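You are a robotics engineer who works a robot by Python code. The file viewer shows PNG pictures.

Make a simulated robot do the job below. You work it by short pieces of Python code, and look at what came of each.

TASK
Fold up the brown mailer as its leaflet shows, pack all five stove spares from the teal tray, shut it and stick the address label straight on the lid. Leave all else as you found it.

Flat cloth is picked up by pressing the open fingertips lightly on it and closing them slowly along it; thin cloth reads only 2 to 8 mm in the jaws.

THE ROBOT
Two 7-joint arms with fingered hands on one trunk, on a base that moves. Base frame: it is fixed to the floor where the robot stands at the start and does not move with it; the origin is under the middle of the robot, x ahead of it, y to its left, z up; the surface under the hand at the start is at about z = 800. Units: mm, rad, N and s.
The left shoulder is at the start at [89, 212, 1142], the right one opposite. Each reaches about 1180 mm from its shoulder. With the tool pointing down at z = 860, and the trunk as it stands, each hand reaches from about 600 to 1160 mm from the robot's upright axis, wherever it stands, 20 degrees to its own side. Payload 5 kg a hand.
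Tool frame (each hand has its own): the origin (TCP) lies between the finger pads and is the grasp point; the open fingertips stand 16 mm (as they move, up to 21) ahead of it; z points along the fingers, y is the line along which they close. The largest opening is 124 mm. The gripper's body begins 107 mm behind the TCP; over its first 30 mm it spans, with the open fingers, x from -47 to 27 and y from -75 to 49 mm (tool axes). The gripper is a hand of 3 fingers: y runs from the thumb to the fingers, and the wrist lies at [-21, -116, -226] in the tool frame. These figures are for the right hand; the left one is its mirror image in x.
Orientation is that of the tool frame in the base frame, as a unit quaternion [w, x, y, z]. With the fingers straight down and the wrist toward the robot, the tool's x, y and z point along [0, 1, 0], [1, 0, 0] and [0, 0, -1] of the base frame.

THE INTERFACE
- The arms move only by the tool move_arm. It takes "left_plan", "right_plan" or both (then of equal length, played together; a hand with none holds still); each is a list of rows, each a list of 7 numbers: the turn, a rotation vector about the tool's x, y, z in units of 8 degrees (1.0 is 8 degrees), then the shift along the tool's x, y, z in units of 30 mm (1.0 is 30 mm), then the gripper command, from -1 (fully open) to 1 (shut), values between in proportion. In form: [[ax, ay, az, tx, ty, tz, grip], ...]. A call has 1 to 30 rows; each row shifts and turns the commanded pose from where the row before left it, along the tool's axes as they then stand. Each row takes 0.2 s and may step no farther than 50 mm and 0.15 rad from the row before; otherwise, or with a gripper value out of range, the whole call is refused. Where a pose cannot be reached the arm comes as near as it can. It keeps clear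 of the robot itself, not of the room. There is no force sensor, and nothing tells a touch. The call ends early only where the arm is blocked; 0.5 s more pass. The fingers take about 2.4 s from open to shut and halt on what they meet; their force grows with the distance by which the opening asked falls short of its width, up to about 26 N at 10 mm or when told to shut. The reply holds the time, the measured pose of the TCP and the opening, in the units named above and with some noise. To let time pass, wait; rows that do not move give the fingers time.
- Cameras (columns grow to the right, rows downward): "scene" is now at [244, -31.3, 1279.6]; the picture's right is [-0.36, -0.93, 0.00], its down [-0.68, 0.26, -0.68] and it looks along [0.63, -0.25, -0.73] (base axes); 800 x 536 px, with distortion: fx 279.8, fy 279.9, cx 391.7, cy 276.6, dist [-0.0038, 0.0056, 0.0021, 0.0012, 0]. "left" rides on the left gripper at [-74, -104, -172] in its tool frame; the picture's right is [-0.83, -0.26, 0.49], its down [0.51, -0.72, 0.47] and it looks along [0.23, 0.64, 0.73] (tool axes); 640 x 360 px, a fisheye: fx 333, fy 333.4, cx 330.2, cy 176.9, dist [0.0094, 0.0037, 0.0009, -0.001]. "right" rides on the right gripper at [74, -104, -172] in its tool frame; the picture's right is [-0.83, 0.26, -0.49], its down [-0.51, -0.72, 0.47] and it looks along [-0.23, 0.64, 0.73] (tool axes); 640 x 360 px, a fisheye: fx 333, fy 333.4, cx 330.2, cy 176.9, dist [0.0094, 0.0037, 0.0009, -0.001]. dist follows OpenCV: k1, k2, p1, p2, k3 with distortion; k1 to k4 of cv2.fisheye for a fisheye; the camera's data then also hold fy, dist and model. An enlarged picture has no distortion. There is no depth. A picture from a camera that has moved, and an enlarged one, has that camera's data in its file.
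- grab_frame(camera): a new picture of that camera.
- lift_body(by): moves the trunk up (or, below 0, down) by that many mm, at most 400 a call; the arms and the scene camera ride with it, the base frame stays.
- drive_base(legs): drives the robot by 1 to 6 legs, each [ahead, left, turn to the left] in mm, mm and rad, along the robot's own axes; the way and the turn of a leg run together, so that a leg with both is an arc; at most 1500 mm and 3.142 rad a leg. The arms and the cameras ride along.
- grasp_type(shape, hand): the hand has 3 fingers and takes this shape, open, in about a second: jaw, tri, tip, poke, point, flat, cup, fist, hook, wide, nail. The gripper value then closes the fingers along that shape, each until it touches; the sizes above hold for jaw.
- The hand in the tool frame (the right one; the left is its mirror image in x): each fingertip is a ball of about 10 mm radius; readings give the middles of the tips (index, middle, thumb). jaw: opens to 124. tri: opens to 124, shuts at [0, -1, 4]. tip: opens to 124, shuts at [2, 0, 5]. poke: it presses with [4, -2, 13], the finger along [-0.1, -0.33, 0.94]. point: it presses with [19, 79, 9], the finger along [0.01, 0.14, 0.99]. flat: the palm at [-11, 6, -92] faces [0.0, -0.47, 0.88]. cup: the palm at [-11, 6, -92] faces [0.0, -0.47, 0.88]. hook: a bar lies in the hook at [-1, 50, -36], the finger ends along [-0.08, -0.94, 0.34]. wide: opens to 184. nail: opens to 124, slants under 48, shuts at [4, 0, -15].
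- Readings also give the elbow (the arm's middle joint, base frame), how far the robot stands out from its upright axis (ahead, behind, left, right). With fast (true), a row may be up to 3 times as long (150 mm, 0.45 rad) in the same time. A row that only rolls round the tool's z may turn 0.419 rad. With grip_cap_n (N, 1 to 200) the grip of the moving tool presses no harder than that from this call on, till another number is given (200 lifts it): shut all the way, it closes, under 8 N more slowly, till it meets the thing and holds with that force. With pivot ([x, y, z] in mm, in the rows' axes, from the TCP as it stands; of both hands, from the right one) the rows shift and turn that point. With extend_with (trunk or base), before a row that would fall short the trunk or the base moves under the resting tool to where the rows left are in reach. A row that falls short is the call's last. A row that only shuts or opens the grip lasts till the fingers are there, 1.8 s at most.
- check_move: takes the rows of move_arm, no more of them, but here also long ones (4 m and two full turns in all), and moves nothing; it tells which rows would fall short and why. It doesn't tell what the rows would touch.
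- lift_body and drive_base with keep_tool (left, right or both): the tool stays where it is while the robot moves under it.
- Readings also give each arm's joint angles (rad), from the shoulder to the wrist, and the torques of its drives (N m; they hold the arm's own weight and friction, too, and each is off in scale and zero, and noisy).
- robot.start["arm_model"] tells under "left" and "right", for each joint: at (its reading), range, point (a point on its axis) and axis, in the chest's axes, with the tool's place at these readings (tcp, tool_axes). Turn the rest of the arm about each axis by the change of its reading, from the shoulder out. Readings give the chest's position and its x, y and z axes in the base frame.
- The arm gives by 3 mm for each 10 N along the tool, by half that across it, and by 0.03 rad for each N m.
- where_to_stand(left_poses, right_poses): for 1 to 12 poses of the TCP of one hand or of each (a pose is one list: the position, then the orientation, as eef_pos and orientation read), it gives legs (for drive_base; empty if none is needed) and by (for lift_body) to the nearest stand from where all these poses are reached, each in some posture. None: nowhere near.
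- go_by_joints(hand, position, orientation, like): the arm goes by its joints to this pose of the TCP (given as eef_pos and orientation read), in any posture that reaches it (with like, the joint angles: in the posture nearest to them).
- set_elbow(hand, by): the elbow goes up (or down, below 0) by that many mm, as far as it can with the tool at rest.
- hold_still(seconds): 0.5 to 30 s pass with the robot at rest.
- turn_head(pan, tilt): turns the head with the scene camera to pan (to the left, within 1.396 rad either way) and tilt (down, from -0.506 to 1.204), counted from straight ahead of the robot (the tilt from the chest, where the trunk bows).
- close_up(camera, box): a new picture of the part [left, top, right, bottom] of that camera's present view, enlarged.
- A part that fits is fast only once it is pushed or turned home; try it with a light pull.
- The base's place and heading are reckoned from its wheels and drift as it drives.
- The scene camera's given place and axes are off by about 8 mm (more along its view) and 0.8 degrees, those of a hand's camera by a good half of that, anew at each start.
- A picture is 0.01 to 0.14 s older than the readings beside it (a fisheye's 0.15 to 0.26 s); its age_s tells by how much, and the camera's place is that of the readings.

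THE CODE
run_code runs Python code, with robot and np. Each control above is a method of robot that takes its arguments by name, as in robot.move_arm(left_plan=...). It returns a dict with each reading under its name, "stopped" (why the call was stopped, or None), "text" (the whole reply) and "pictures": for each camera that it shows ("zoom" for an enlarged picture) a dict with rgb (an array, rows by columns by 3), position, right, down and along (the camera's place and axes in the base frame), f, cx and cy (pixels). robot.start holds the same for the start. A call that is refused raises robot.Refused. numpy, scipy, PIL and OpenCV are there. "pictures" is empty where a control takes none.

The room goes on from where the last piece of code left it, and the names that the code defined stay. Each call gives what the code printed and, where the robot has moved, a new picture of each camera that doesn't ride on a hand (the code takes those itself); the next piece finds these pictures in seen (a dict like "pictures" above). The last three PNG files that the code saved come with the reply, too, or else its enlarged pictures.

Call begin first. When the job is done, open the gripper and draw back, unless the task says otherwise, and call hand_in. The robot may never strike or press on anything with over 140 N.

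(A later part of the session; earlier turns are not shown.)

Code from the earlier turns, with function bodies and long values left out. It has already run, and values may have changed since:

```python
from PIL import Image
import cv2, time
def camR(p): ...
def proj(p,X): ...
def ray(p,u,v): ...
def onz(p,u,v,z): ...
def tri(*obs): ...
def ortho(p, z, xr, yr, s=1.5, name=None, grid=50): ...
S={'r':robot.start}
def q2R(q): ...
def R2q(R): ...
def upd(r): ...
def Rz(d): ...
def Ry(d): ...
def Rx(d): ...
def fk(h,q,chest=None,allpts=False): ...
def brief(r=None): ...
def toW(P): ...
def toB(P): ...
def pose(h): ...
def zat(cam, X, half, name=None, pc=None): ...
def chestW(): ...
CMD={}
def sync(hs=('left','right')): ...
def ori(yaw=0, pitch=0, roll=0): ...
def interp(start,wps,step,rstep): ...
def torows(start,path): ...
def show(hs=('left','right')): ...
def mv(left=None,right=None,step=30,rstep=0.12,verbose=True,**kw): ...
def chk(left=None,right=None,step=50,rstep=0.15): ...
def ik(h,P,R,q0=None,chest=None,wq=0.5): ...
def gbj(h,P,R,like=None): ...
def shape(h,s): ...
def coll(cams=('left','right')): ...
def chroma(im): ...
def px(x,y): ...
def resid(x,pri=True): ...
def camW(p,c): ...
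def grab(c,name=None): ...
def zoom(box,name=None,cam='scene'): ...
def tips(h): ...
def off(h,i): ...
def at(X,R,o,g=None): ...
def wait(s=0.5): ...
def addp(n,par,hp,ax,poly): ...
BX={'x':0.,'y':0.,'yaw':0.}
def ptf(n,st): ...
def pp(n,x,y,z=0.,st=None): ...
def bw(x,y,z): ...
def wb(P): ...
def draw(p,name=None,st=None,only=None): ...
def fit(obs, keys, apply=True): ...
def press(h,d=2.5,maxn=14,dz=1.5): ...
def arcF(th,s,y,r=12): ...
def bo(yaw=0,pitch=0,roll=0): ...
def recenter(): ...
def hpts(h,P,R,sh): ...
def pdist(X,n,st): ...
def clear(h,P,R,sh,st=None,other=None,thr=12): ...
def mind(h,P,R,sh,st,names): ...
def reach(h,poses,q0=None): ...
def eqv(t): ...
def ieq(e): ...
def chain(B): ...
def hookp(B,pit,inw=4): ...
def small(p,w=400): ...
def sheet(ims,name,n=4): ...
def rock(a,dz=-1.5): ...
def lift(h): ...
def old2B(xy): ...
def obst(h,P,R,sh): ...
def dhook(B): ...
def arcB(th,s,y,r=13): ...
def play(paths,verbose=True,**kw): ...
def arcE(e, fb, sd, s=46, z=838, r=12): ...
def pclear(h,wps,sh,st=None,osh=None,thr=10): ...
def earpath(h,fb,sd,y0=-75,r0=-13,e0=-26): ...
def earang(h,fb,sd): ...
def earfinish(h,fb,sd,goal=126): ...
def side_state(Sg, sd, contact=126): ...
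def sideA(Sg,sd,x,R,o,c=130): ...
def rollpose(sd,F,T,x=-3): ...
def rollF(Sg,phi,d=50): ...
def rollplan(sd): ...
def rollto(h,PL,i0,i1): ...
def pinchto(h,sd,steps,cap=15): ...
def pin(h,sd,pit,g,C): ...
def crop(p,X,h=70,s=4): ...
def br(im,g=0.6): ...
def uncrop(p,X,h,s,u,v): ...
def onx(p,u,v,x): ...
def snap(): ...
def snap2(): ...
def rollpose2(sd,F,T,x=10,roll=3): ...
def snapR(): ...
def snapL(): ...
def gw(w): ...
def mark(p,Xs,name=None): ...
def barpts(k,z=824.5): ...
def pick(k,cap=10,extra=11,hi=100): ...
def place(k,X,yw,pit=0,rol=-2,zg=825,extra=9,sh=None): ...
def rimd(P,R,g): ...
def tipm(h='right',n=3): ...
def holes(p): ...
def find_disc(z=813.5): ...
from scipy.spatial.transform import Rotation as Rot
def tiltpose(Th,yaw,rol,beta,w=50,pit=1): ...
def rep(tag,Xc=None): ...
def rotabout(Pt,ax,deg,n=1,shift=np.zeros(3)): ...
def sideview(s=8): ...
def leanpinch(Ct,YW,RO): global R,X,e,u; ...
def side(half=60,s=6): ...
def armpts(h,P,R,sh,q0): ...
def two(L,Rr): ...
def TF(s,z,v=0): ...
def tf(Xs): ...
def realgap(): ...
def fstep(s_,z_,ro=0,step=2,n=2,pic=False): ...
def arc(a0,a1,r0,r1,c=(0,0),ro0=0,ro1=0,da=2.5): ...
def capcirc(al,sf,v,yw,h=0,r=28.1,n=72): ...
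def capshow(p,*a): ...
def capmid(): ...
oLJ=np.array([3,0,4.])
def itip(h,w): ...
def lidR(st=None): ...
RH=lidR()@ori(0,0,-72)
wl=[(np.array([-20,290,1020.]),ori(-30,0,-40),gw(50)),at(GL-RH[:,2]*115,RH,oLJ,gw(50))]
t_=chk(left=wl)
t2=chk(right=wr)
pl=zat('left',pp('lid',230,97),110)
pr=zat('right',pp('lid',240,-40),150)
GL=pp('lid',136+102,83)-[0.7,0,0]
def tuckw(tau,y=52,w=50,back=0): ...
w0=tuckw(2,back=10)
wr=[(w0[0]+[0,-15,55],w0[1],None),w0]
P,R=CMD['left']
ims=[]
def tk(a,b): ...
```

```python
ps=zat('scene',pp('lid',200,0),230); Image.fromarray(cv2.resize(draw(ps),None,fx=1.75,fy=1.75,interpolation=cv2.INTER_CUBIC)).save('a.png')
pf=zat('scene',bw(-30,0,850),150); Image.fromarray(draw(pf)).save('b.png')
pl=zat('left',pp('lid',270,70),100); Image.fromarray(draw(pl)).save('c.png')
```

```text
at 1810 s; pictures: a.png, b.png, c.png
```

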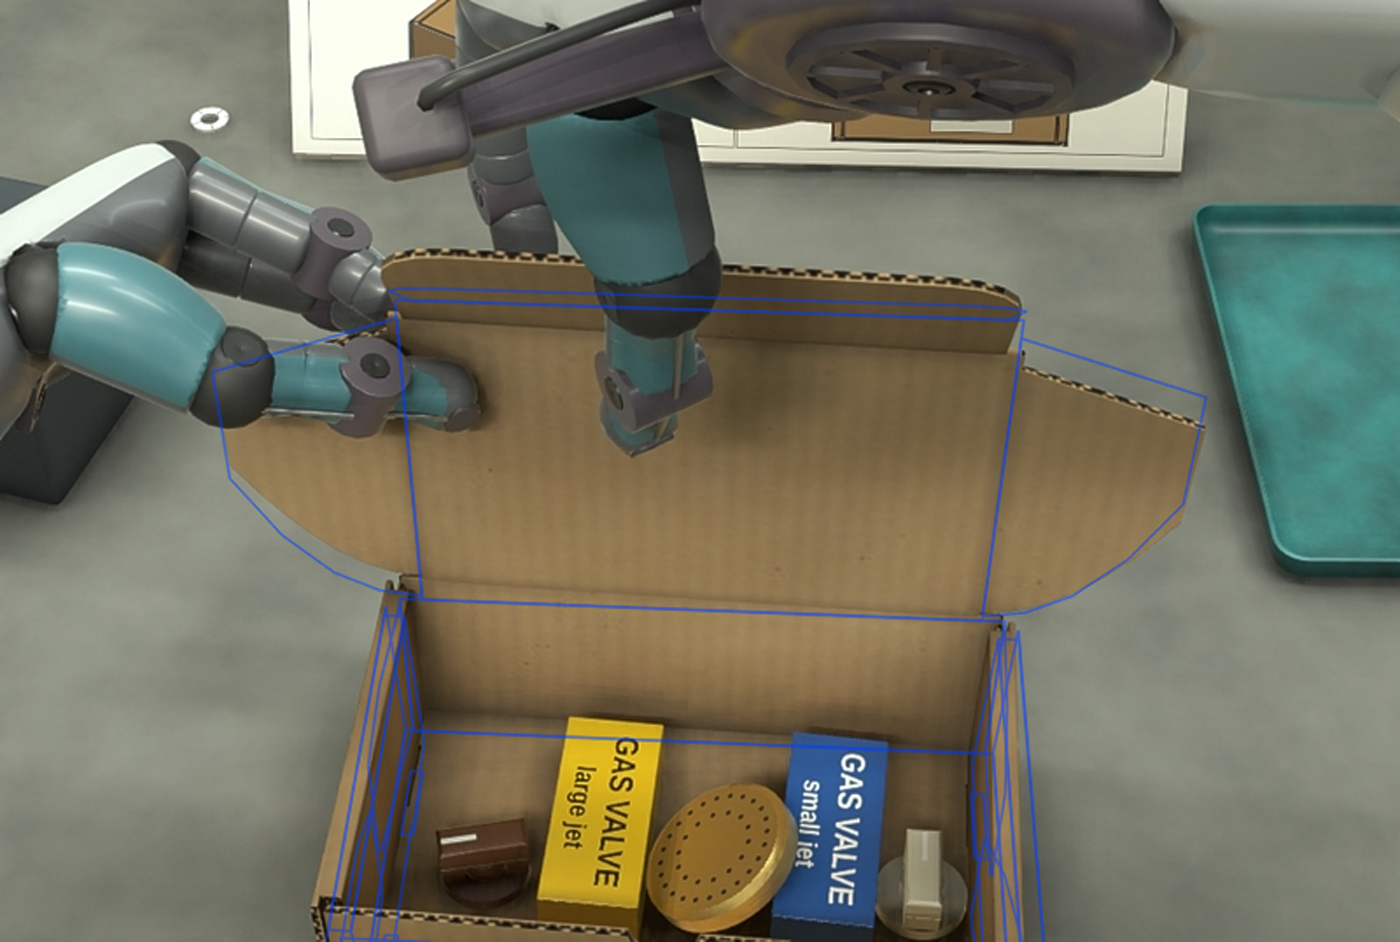

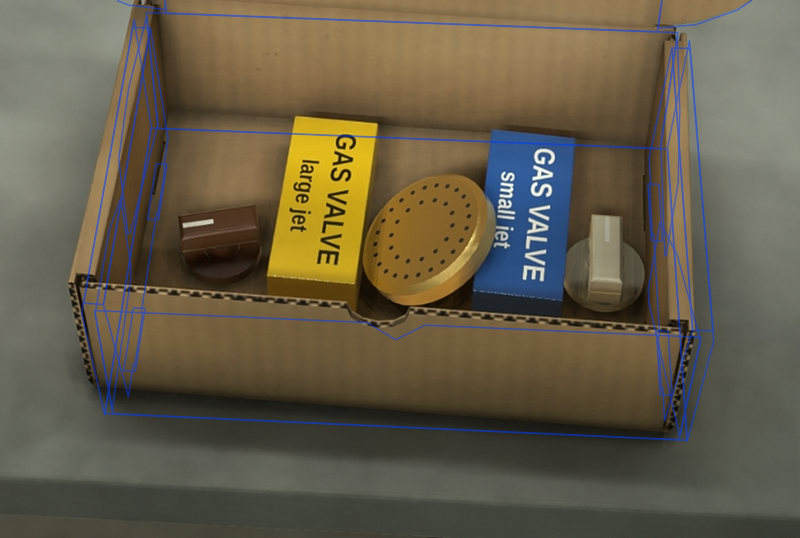

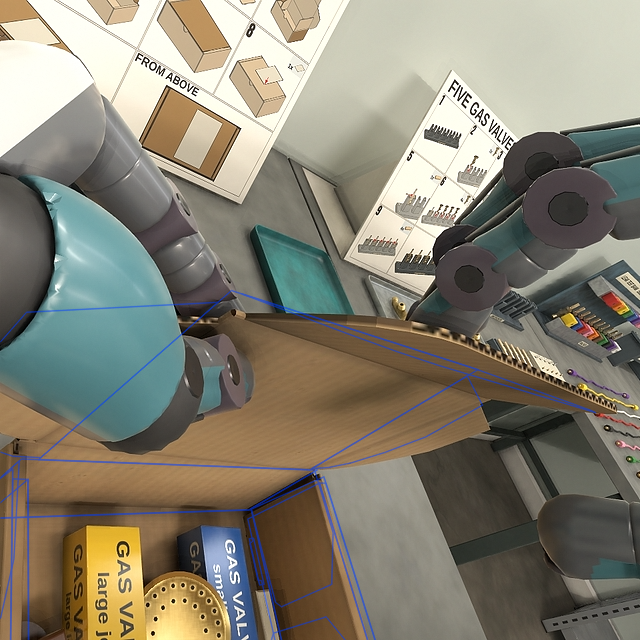

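```python
ims=[]
BX['lid']=1.5
tk(52,76); ims.append(draw(zat('scene',bw(-30,0,850),150))); sheet(ims,'a.png',2)
```

```text
76 [  34.6   61.9 1026.8] [-0.3 -0.8  3.8] [[77.1, 89.9, 981.7], [80.3, 97.1, 960.8], [61.2, 93.1, 975.8]]
at 1813 s; pictures: scene, a.png
```

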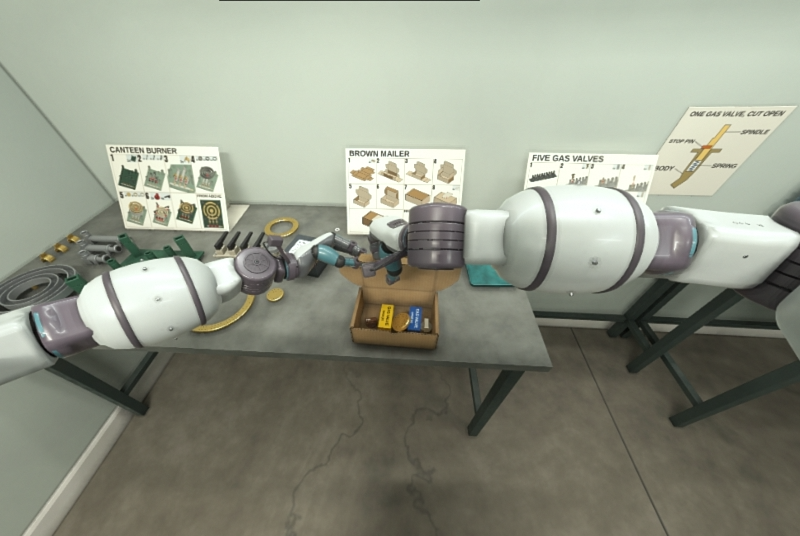

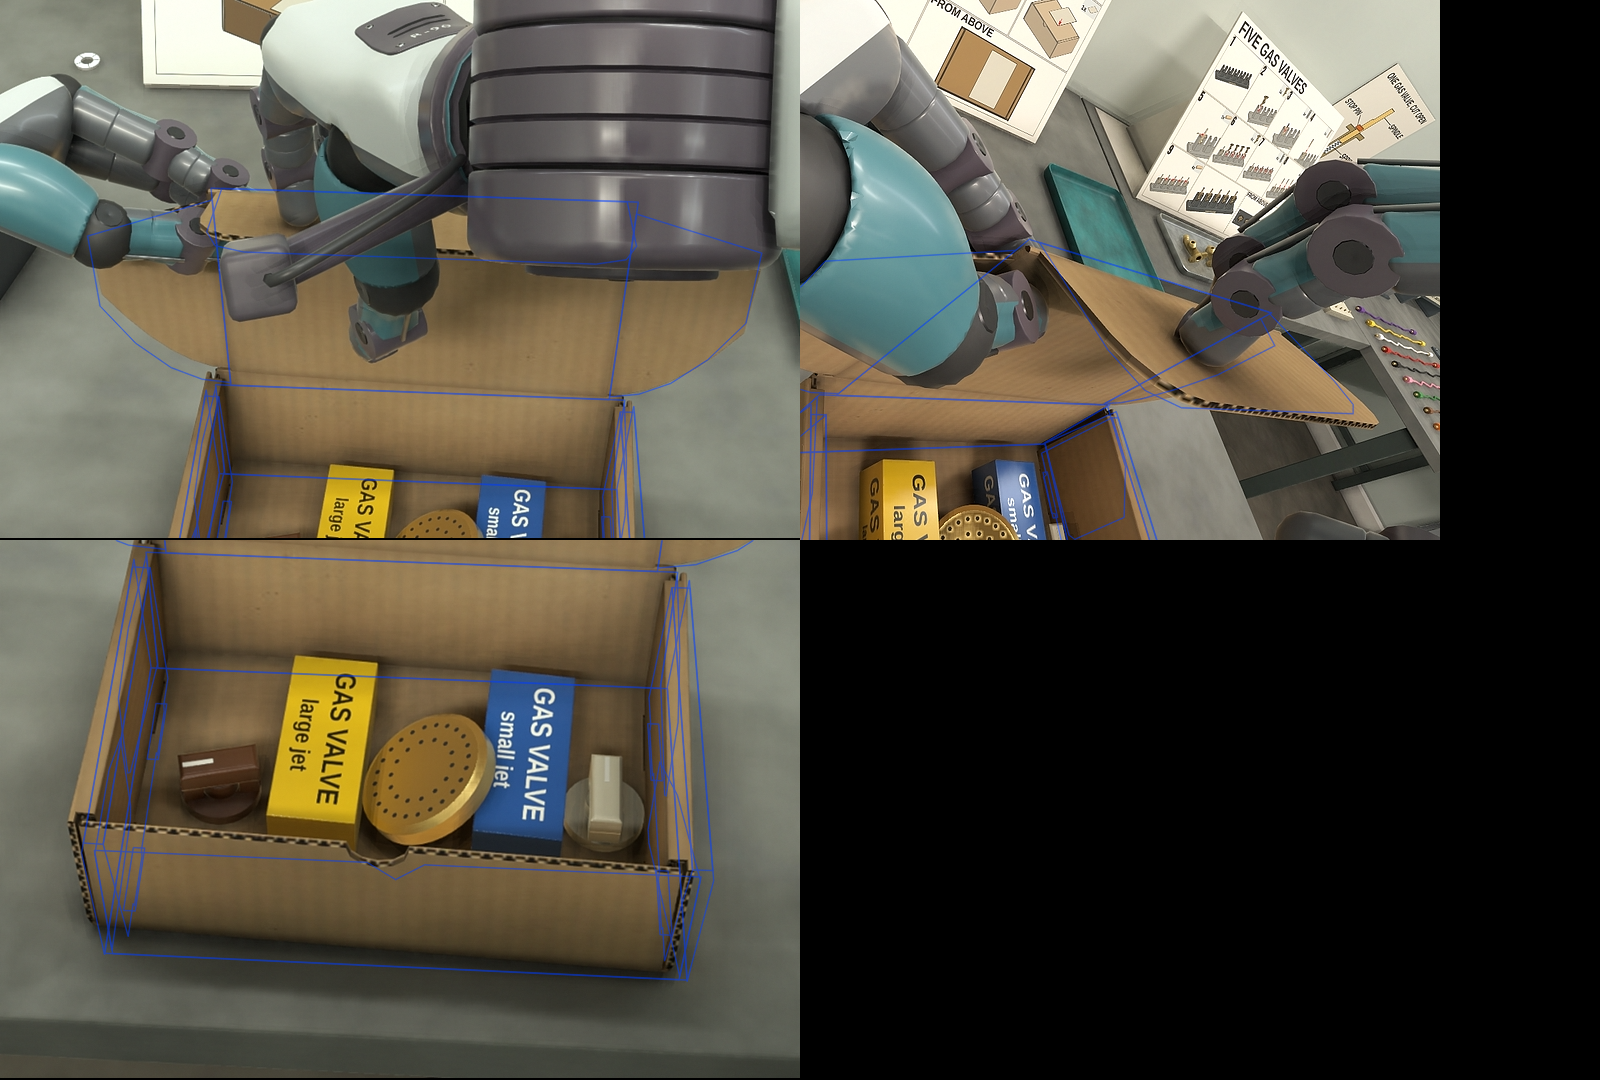

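```python
ims=[]
tk(78,102)
mv(right=[tuckw(t) for t in np.arange(96,40,-6)],step=6,verbose=False)
P,R=CMD['right']; mv(right=[(P+[5,-5,45],R,None),(np.array([10,-120,1110.]),ori(35,0,10),None)],step=15,verbose=False); wait(.5)
BX['T']=60
ims.append(draw(zat('scene',pp('lid',200,10),210))); ims.append(draw(zat('left',pp('lid',270,70),100))[50:590]); sheet(ims,'a.png',2)
print(tips('left').round(1).tolist())
```

```text
102 [  29.2   60.  1008. ] [-0.7 -0.9  4. ] [[78.5, 88.2, 982.3], [80.9, 94.0, 960.7], [62.6, 91.4, 976.4]]
[[82.4, 90.0, 981.0], [82.9, 97.8, 958.2], [64.1, 93.0, 975.1]]
at 1822 s; pictures: scene, a.png
```

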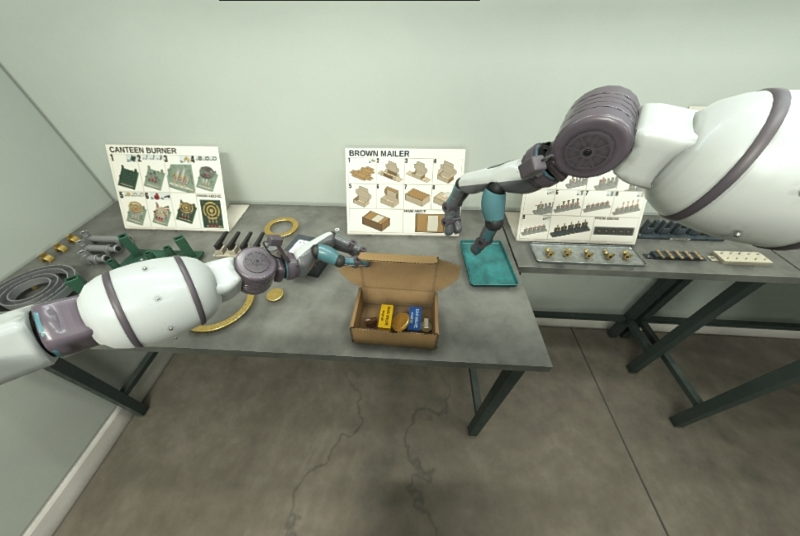

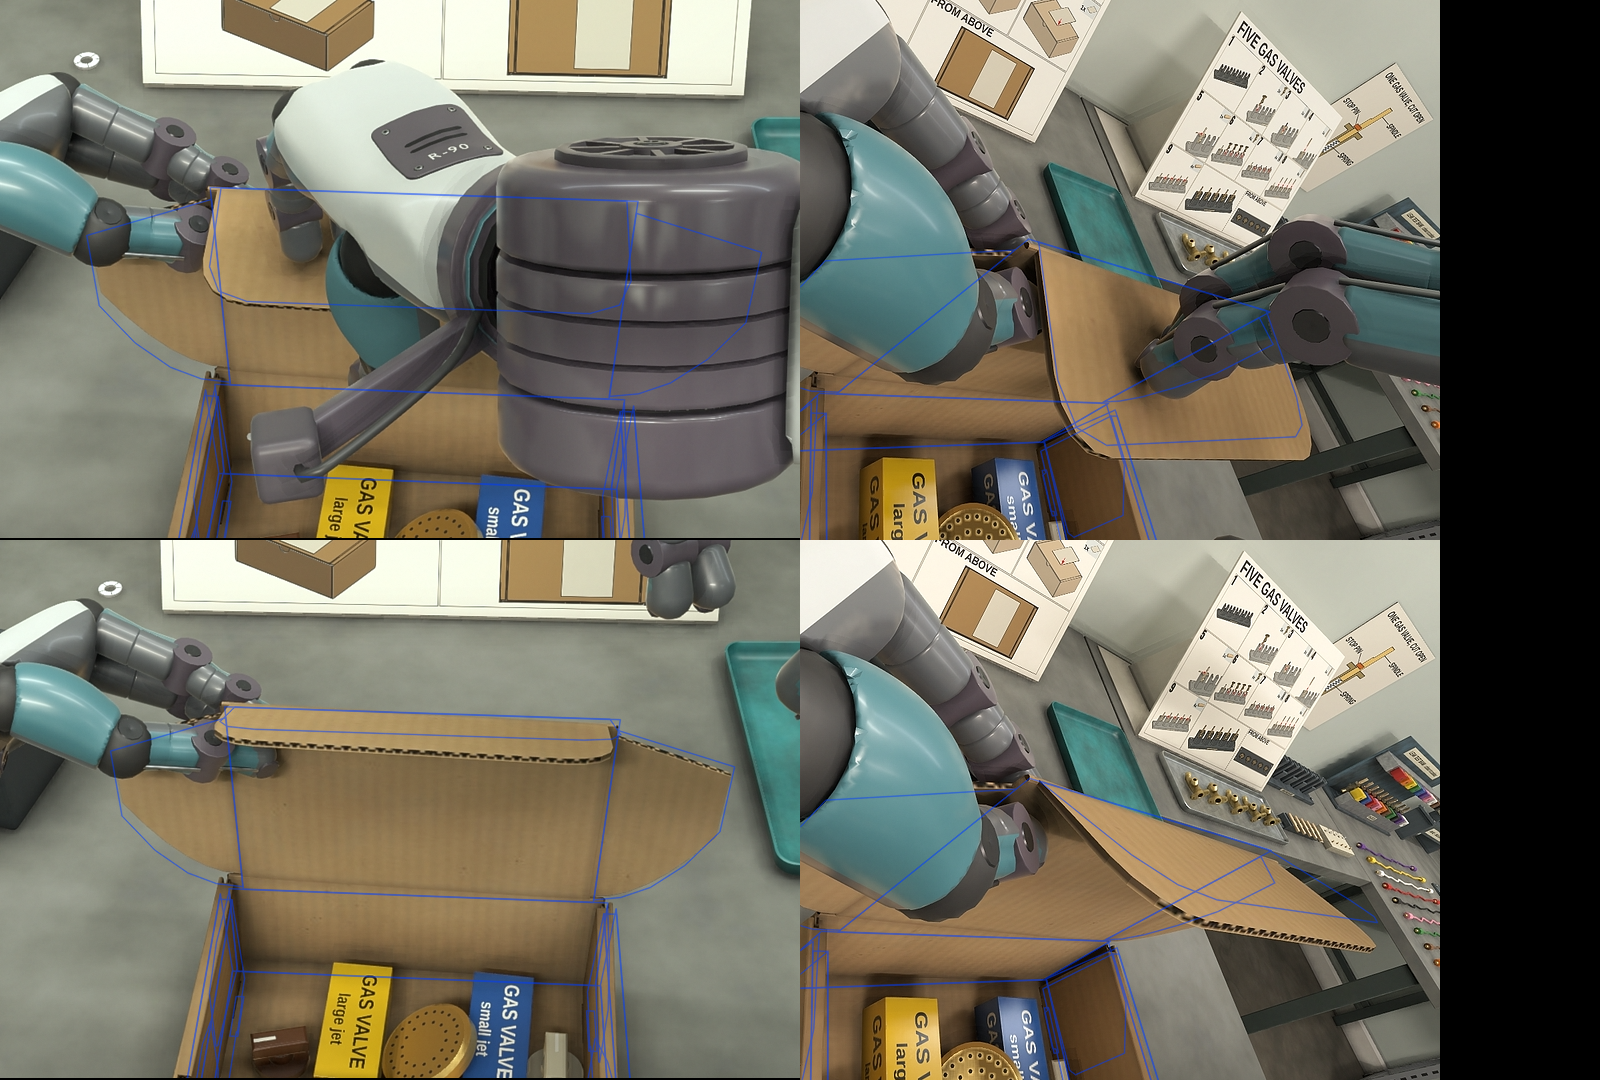

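```python
mv(left=(None,None,gw(20)),verbose=False); mv(left=(None,None,gw(40)),verbose=False); wait(.5)
P,R=CMD['left']; mv(left=(P-R[:,2]*115,R),step=12,verbose=False)
mv(left=(np.array([40,230,1030.]),ori(-5,0,-35),gw(50)),right=(np.array([40,-215,1030.]),ori(5,0,35),gw(50)),step=15,rstep=0.08); wait(.5)
BX['T']=68
ps=zat('scene',pp('lid',160,0),230); pl=zat('left',pp('lid',190,60),150); pr=zat('right',pp('lid',190,-60),150)
def big(im,f): return cv2.resize(im,None,fx=f,fy=f,interpolation=cv2.INTER_CUBIC)
Image.fromarray(big(draw(ps),1.75)).save('a.png'); Image.fromarray(big(draw(pl),1.5)).save('b.png'); Image.fromarray(big(draw(pr),1.5)).save('c.png')
```

```text
L P [  39.2  230.1 1031.5] err [-0.8  0.1  1.5] aerr [0.2 0.  0. ] w 49.3 jaw elb [-426.  635. 1264.] q [ 1.78  1.2  -1.58  1.96  1.52 -0.59  0.77]
R P [  40.5 -216.3 1027.9] err [ 0.5 -1.3 -2.1] aerr [ 0.2 -0.1  0. ] w 51.3 jaw elb [-380. -678. 1259.] q [ 1.64  1.33 -1.46  2.09  1.27 -0.6   1.05]
at 1830 s; pictures: scene, a.png, b.png, c.png
```

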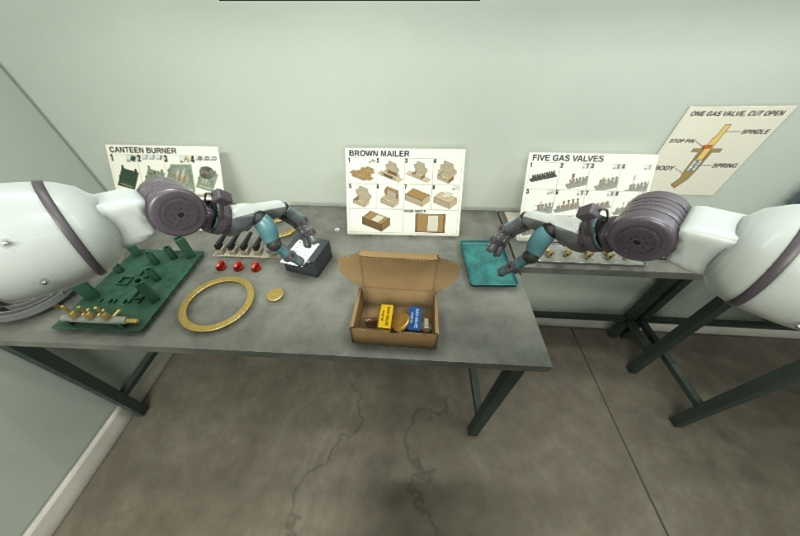

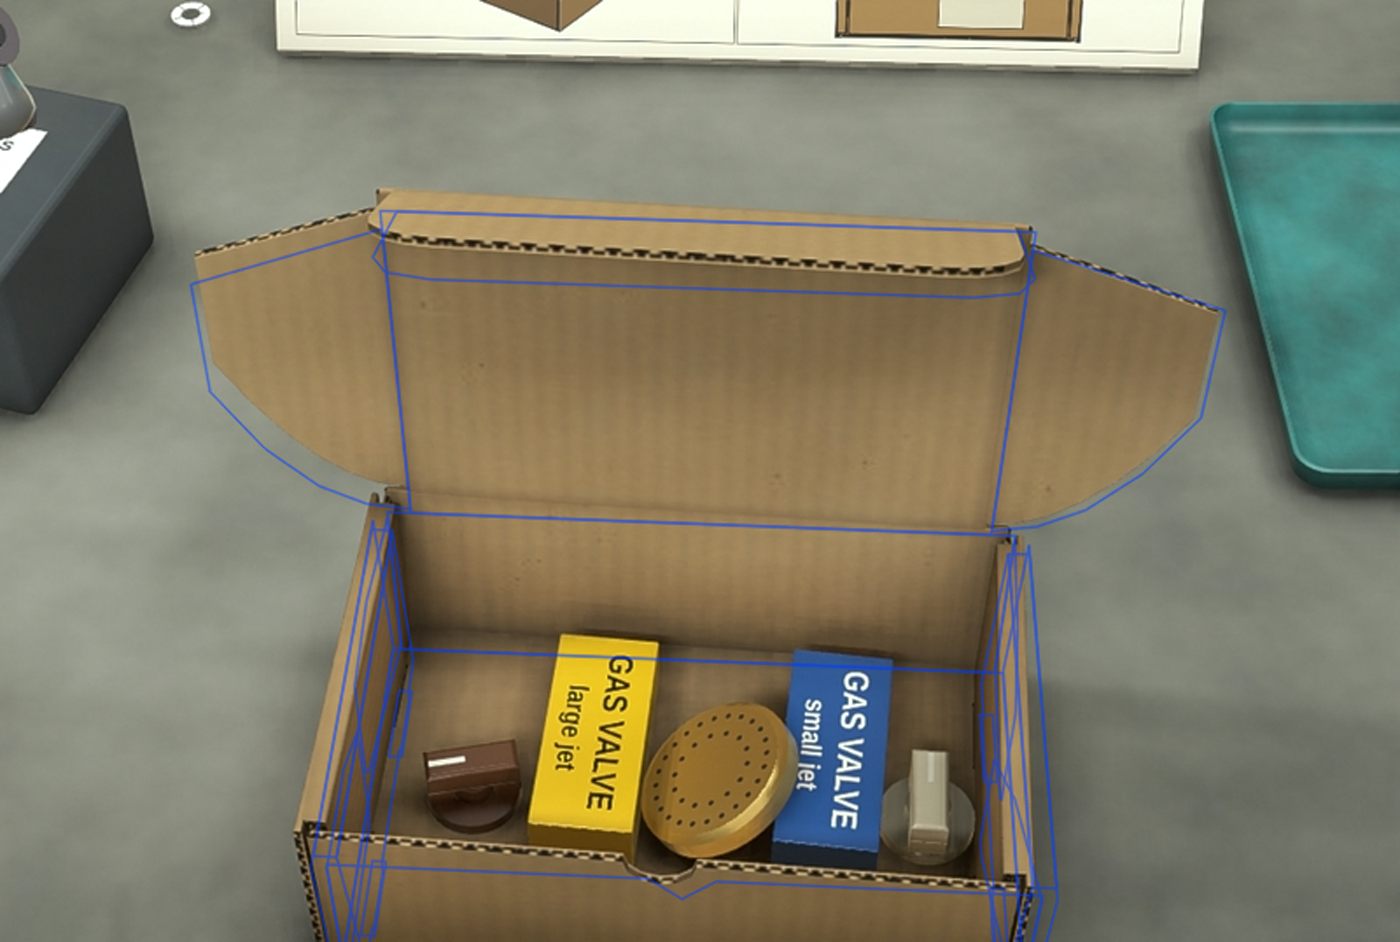

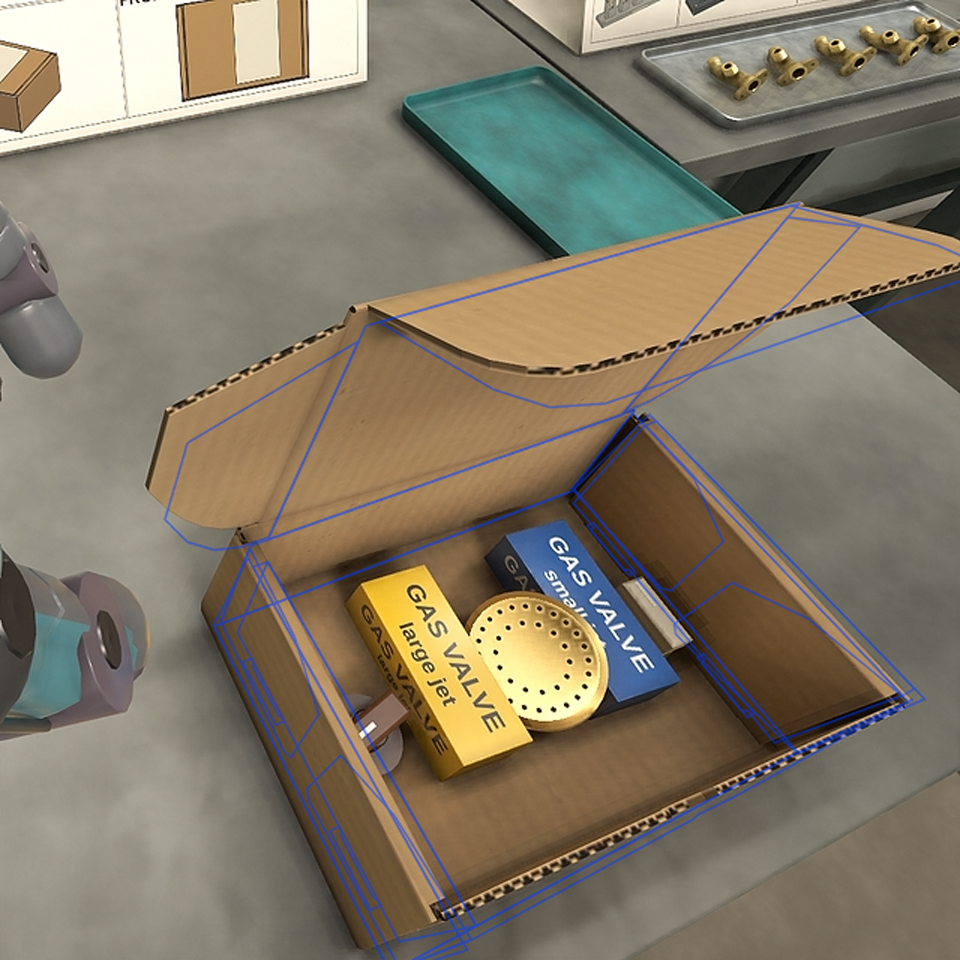

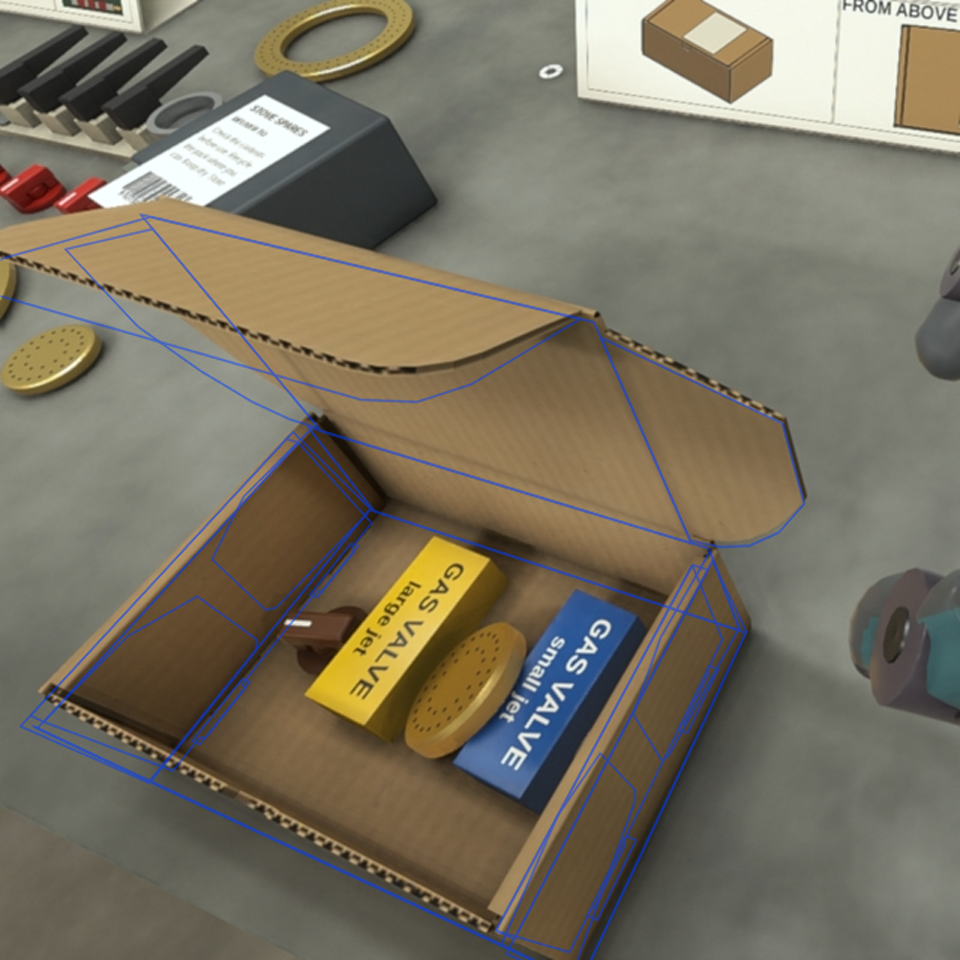

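```python
def OB(p,f,L): return [(p,u/f,v/f,n,x,y) for u,v,n,x,y in L]
obs=OB(ps,1.75,[(308,832,'F',-136,105.5),(1020,888,'F',-136,-105.5),(386,489,'B',136,105.5),(1010,529,'B',136,-105.5),(379,192,'lid',266,97.5),(1031,229,'lid',266,-97.5),(196,253,'Dl',239,157.5),(212,360,'Dl',194,157.5),(1218,312,'Dr',239,-157.5),(1198,416,'Dr',194,-157.5)])
obs+=OB(pl,1.5,[(352,309,'lid',266,97.5),(167,411,'Dl',239,157.5),(149,487,'Dl',194,157.5),(440,915,'F',-136,105.5),(905,698,'F',-136,-105.5),(240,528,'B',136,105.5),(555,371,'T',329,74)])
obs+=OB(pr,1.5,[(598,315,'lid',266,-97.5),(785,420,'Dr',239,-157.5),(805,497,'Dr',194,-157.5),(495,930,'F',-136,-105.5),(48,692,'F',-136,105.5),(405,370,'T',329,-74),(713,542,'B',136,-105.5)])
fit(obs,['x','y','yaw','F','B','lid','Dl','Dr','T'])
sheet([draw(ps),draw(pl),draw(pr)],'a.png',2)
for nm,a,b in(('Dl top',(ps,196/1.75,253/1.75),(pl,167/1.5,411/1.5)),('Dl bot',(ps,212/1.75,360/1.75),(pl,149/1.5,487/1.5)),('Dr top',(ps,1218/1.75,312/1.75),(pr,785/1.5,420/1.5)),('Dr bot',(ps,1198/1.75,416/1.75),(pr,805/1.5,497/1.5))):
    print(nm,tri(a,b),pp(nm[:2],239 if 'top' in nm else 194,157.5 if nm[1]=='l' else -157.5))
```

```text
{'x': -8.8, 'y': 12.1, 'yaw': -0.5, 'F': 99.9, 'B': 75.7, 'lid': 10.9, 'Dl': 3.9, 'Dr': 1.8, 'T': 67.0} res [2.63 1.13 1.58 0.55 1.7  1.6  1.26 1.94 1.43 0.5  3.89 1.26 1.68 1.02
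 2.87 2.09 2.36 2.01 0.23 1.16 1.28 2.23 7.3  0.27]
Dl top (array([ 77.16, 168.74, 974.12]), array([0.5, 0.5])) [ 79.12 168.67 971.45]
Dl bot (array([ 74.08, 168.81, 931.09]), array([0.1, 0.1])) [ 76.44 168.7  926.53]
Dr top (array([  78.84, -145.61,  969.57]), array([0.3, 0.3])) [  78.41 -146.17  971.31]
Dr bot (array([  76.  , -146.24,  927.11]), array([0.6, 0.6])) [  75.73 -146.15  926.39]
at 1830 s; pictures: a.png
```

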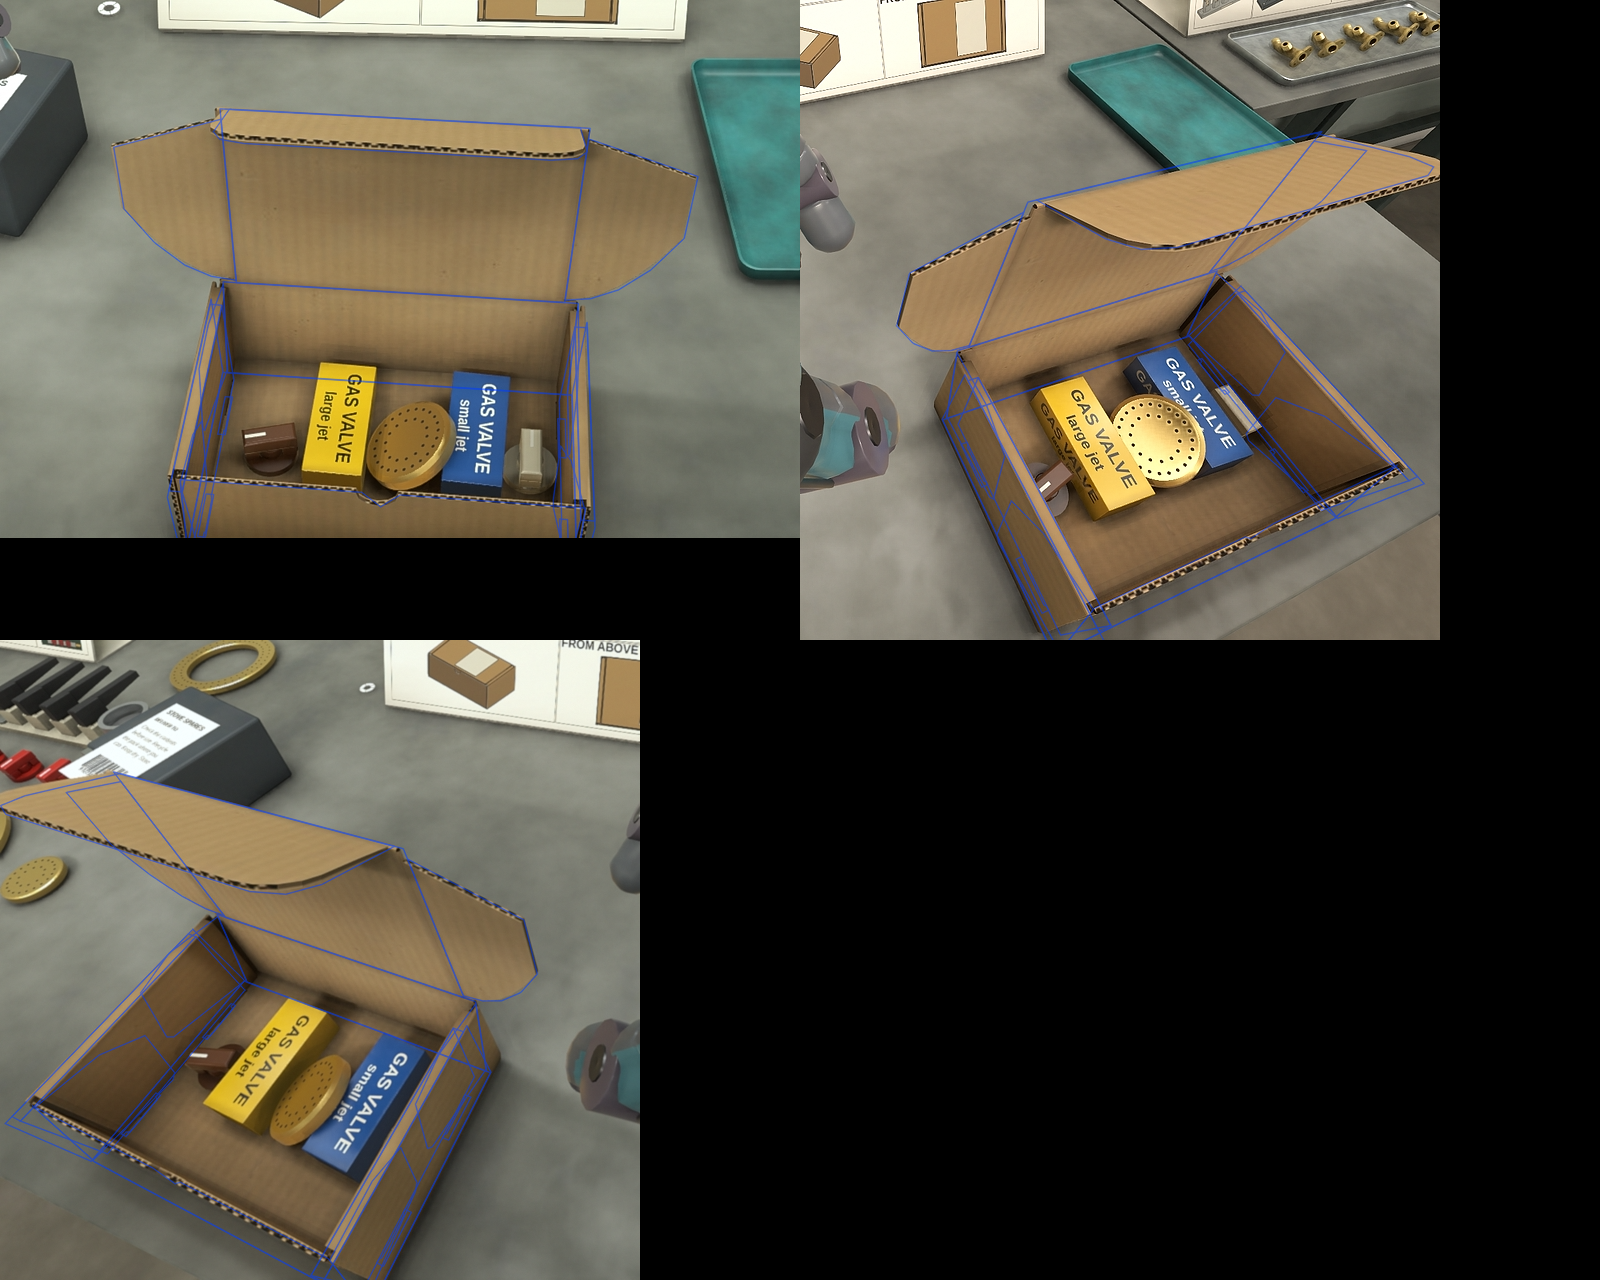

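```python
BX['F']=90.9; BX['B']=85.8
fit(obs,['x','y','yaw','lid','Dl','Dr','T'])
WD=56; RB_=9.0
def dustw(h,sig,lid=None,back=0,a=88,rot=0.0,ro=30):
    sg=1 if h=='left' else -1; n='Dl' if h=='left' else 'Dr'; st=dict(BX); st['Dl']=st['Dr']=sig
    if lid is not None: st['lid']=lid
    L=lidR(st)
    if sig<=45: C=pp(n,136+a,sg*157.5,-1.5,st)+(RB_+back)*(L[:,0]+sg*L[:,1])/2**.5
    else: C=pp(n,136+a,sg*(157.5-RB_*np.radians(sig-45)),-1.5-RB_-back,st)
    R=Rz(BX['yaw'])@Rot.from_rotvec([0,-np.radians(rot),0]).as_matrix()@ori(0,0,-sg*ro)
    return at(C,R,itip(h,WD),gw(WD)),st
for sig,lid,rot in((3,None,0),(25,None,0),(45,None,0),(70,None,0),(93,None,0),(93,25,0),(93,50,0)):
    for h in('left','right'):
        w_,st=dustw(h,sig,lid,rot=rot); q,er=ik(h,w_[0],w_[1]); print(sig,lid,h,w_[0].round(),round(er,1),q.round(2),clear(h,w_[0],w_[1],gw(WD),st,thr=12),obst(h,w_[0],w_[1],gw(WD)))
```

```text
{'x': 1.8, 'y': 12.0, 'yaw': -0.5, 'lid': 0.5, 'Dl': 4.2, 'Dr': 2.1, 'T': 68.3} res [2.22 1.35 1.11 0.71 2.24 2.64 0.41 1.27 2.22 0.27 3.73 0.89 0.89 1.35
 2.19 1.16 3.37 1.89 0.89 1.46 1.68 1.87 8.32 1.24]
3 None left [ 48. 185. 958.] 0.0 [ 1.64  1.09 -1.55  1.98  1.06 -0.63  1.16] Dl/i2:-3 Dl/i1:-2 table/m2:136 
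3 None right [  45. -162.  958.] 0.0 [ 1.5   1.18 -1.43  2.11  0.81 -0.74  1.45] Dr/i2:-3 Dr/i1:-2 table/m2:136 
25 None left [ 26. 180. 959.] 0.0 [ 1.62  1.11 -1.54  2.04  1.01 -0.64  1.21] Dl/i1:-2 Dl/i2:-2 table/m2:137 
25 None right [  23. -157.  959.] 0.0 [ 1.49  1.2  -1.42  2.17  0.77 -0.76  1.5 ] Dr/i1:-2 Dr/i2:-2 table/m2:137 
45 None left [  9. 169. 960.] 0.0 [ 1.6   1.12 -1.52  2.09  0.95 -0.67  1.26] Dl/i1:-2 Dl/i2:-2 table/m2:138 
45 None right [   6. -145.  960.] 0.0 [ 1.47  1.2  -1.41  2.22  0.73 -0.79  1.55] Dr/i1:-2 Dr/i2:-2 table/m2:138 
70 None left [ -6. 148. 961.] 0.0 [ 1.57  1.11 -1.5   2.14  0.89 -0.71  1.33] Dl/i1:-1 Dl/i2:-1 table/m2:139 
70 None right [  -8. -124.  961.] 0.0 [ 1.45  1.17 -1.4   2.25  0.68 -0.84  1.6 ] Dr/i1:-1 Dr/i2:-1 table/m2:139 
93 None left [-10. 127. 961.] 0.0 [ 1.55  1.08 -1.48  2.16  0.84 -0.75  1.39] Dl/i1:0 Dl/i2:0 table/m2:139 
93 None right [ -12. -103.  961.] 0.0 [ 1.45  1.13 -1.39  2.26  0.65 -0.89  1.63] Dr/i1:0 Dr/i2:0 table/m2:139 
93 25 left [-43. 127. 934.] 0.0 [ 1.46  1.11 -1.46  2.21  0.73 -0.74  1.44] Dl/i1:0 Dl/i2:0 table/m2:112 
93 25 right [ -46. -102.  934.] 0.0 [ 1.36  1.15 -1.39  2.31  0.53 -0.89  1.69] Dr/i1:0 Dr/i2:0 table/m2:112 
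93 50 left [-63. 127. 894.] 0.0 [ 1.34  1.11 -1.43  2.21  0.63 -0.71  1.47] Dl/i1:0 Dl/i2:0 Dl/i0:8 Sl/m2:9 Ul/m2:9 table/m2:72 
93 50 right [ -65. -102.  894.] 0.0 [ 1.25  1.14 -1.38  2.31  0.41 -0.87  1.73] Dr/i1:0 Dr/i2:0 Dr/i0:8 Sr/m2:9 Ur/m2:9 table/m2:72
at 1830 s; pictures: none, as the robot has not moved
```

```python
EH={'left':np.zeros(3),'right':np.zeros(3)}
def dw(h,*a,**k): w_=dustw(h,*a,**k)[0]; return (w_[0]-EH[h],w_[1],w_[2])
wl=dw('left',4,back=10); wr=dw('right',2,back=10)
mv(left=[(wl[0]+[0,25,25],wl[1],wl[2]),wl],right=[(wr[0]+[0,-25,25],wr[1],wr[2]),wr],step=12,verbose=False); wait(.5)
for h,s0 in(('left',4),('right',2)):
    t=tipm(h); w_=dustw(h,s0,back=10)[0]; EH[h]=t[0]-(w_[0]+w_[1]@itip(h,WD)); print(h,t[0].round(1),EH[h].round(1))
def look3(name='a.png',X=None):
    global ps,pl,pr
    ps=zat('scene',pp('lid',170,0),200); pl=zat('left',pp('Dl',215,130),85); pr=zat('right',pp('Dr',215,-130),85)
    sheet([draw(pl),draw(pr),draw(ps)],name,2)
look3()
```

```text
left [ 91.3 180.7 955.5] [-1.1 -1.4 -1.9]
right [  93.5 -160.6  955.4] [ 2.3 -0.8 -1.9]
at 1837 s; pictures: scene, a.png
```

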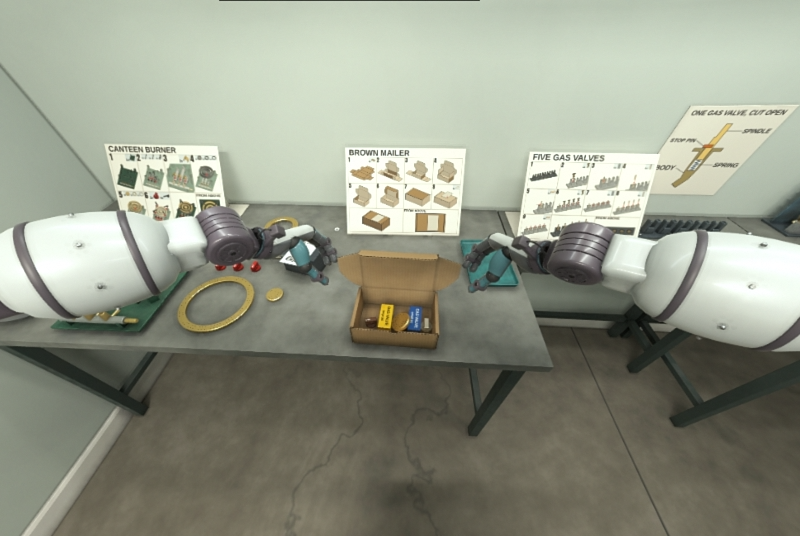

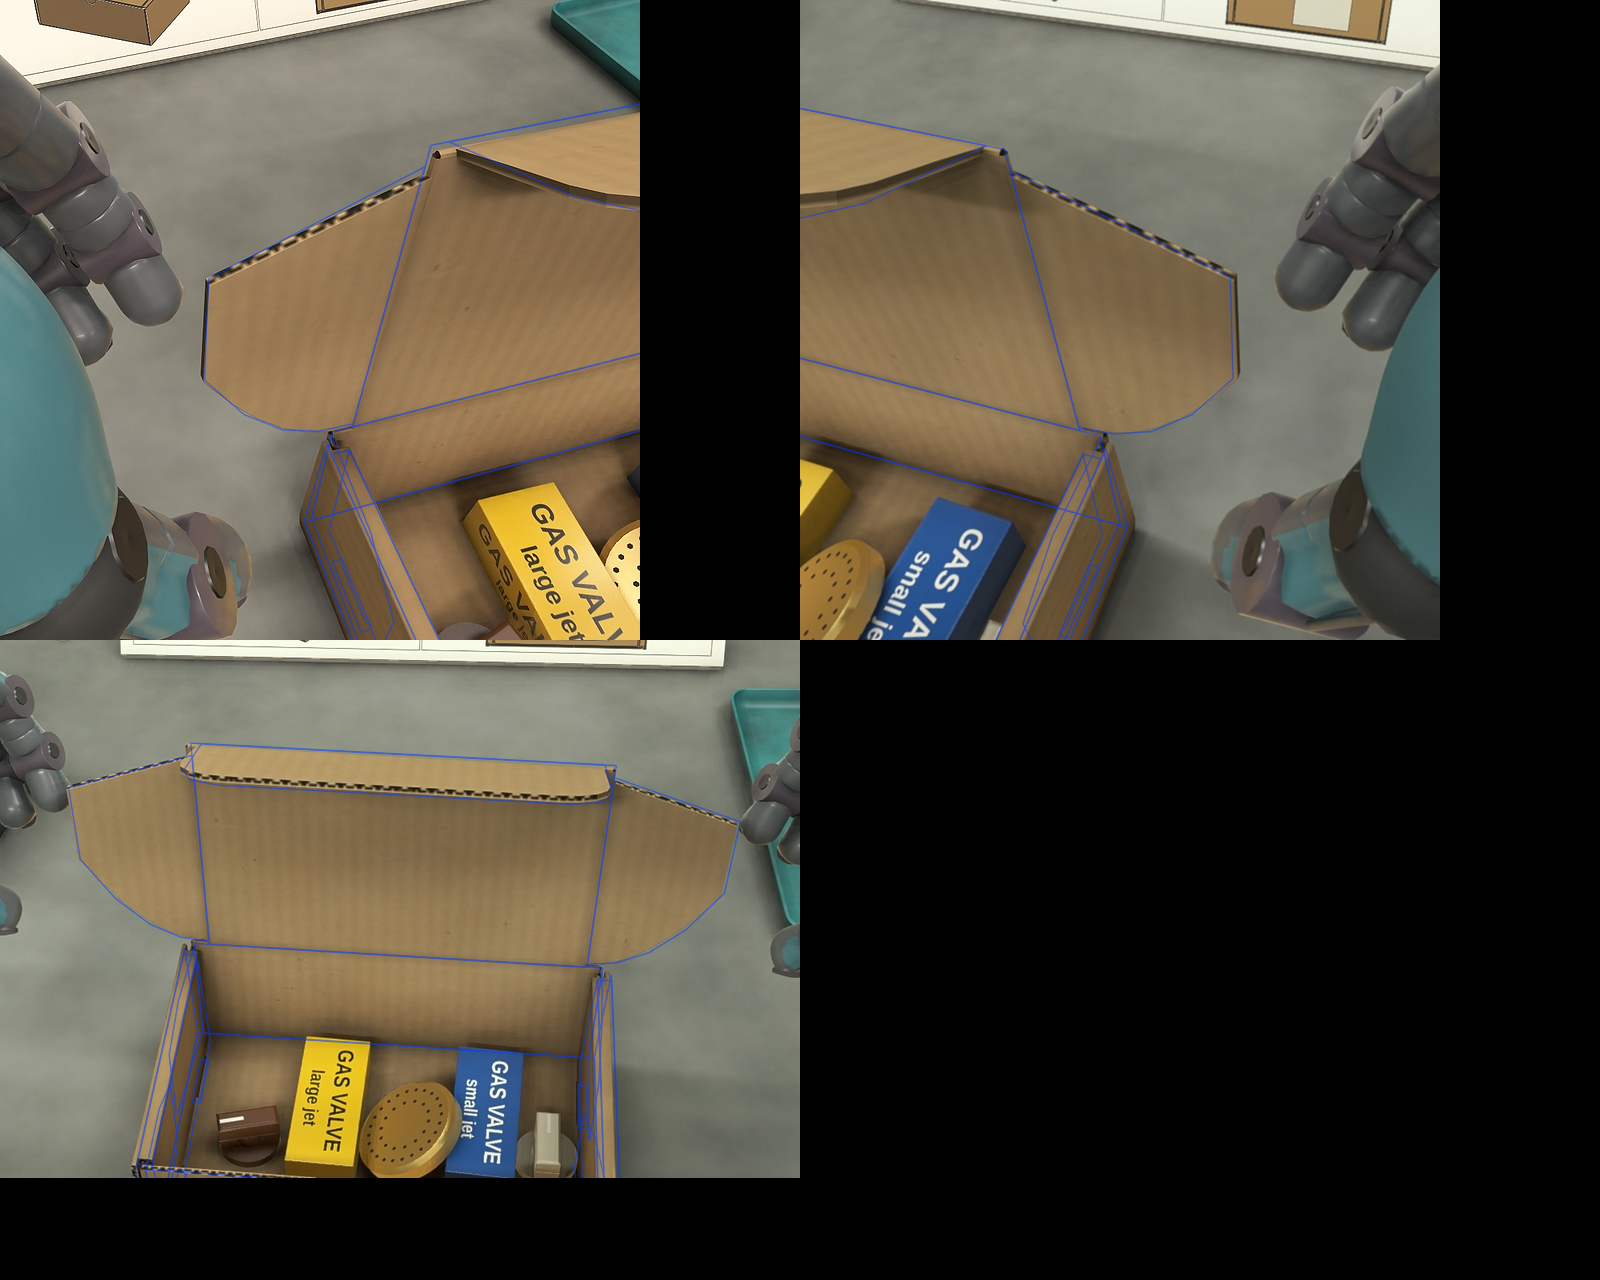

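```python
RB_=8.3
def both(seq,step=4):
    mv(left=[dw('left',*s) for s in seq],right=[dw('right',*s) for s in seq],step=1000,verbose=False); wait(.5)
    s=seq[-1]; BX['Dl']=BX['Dr']=s[0]
    for h in('left','right'):
        w_=dustw(h,*s)[0]; print(s,h,tips(h)[0].round(1),(tips(h)[0]-(w_[0]+w_[1]@itip(h,WD))).round(1))
both([(3,None,6),(3,None,3),(3,None,0)]+[(s,) for s in np.arange(6,25.1,3)]); look3('a.png')
both([(s,) for s in np.arange(27,51.1,4)]); look3('b.png')
```

```text
(np.float64(24.0),) left [ 66.2 170.2 962.5] [ 1.8 -0.   3.2]
(np.float64(24.0),) right [  59.4 -146.8  959.5] [-2.   0.6  0.2]
(np.float64(51.0),) left [ 44.  153.6 963.1] [ 2.4 -0.3  2.4]
(np.float64(51.0),) right [  36.9 -130.8  961.1] [-2.1 -0.2  0.4]
at 1842 s; pictures: scene, a.png, b.png
```

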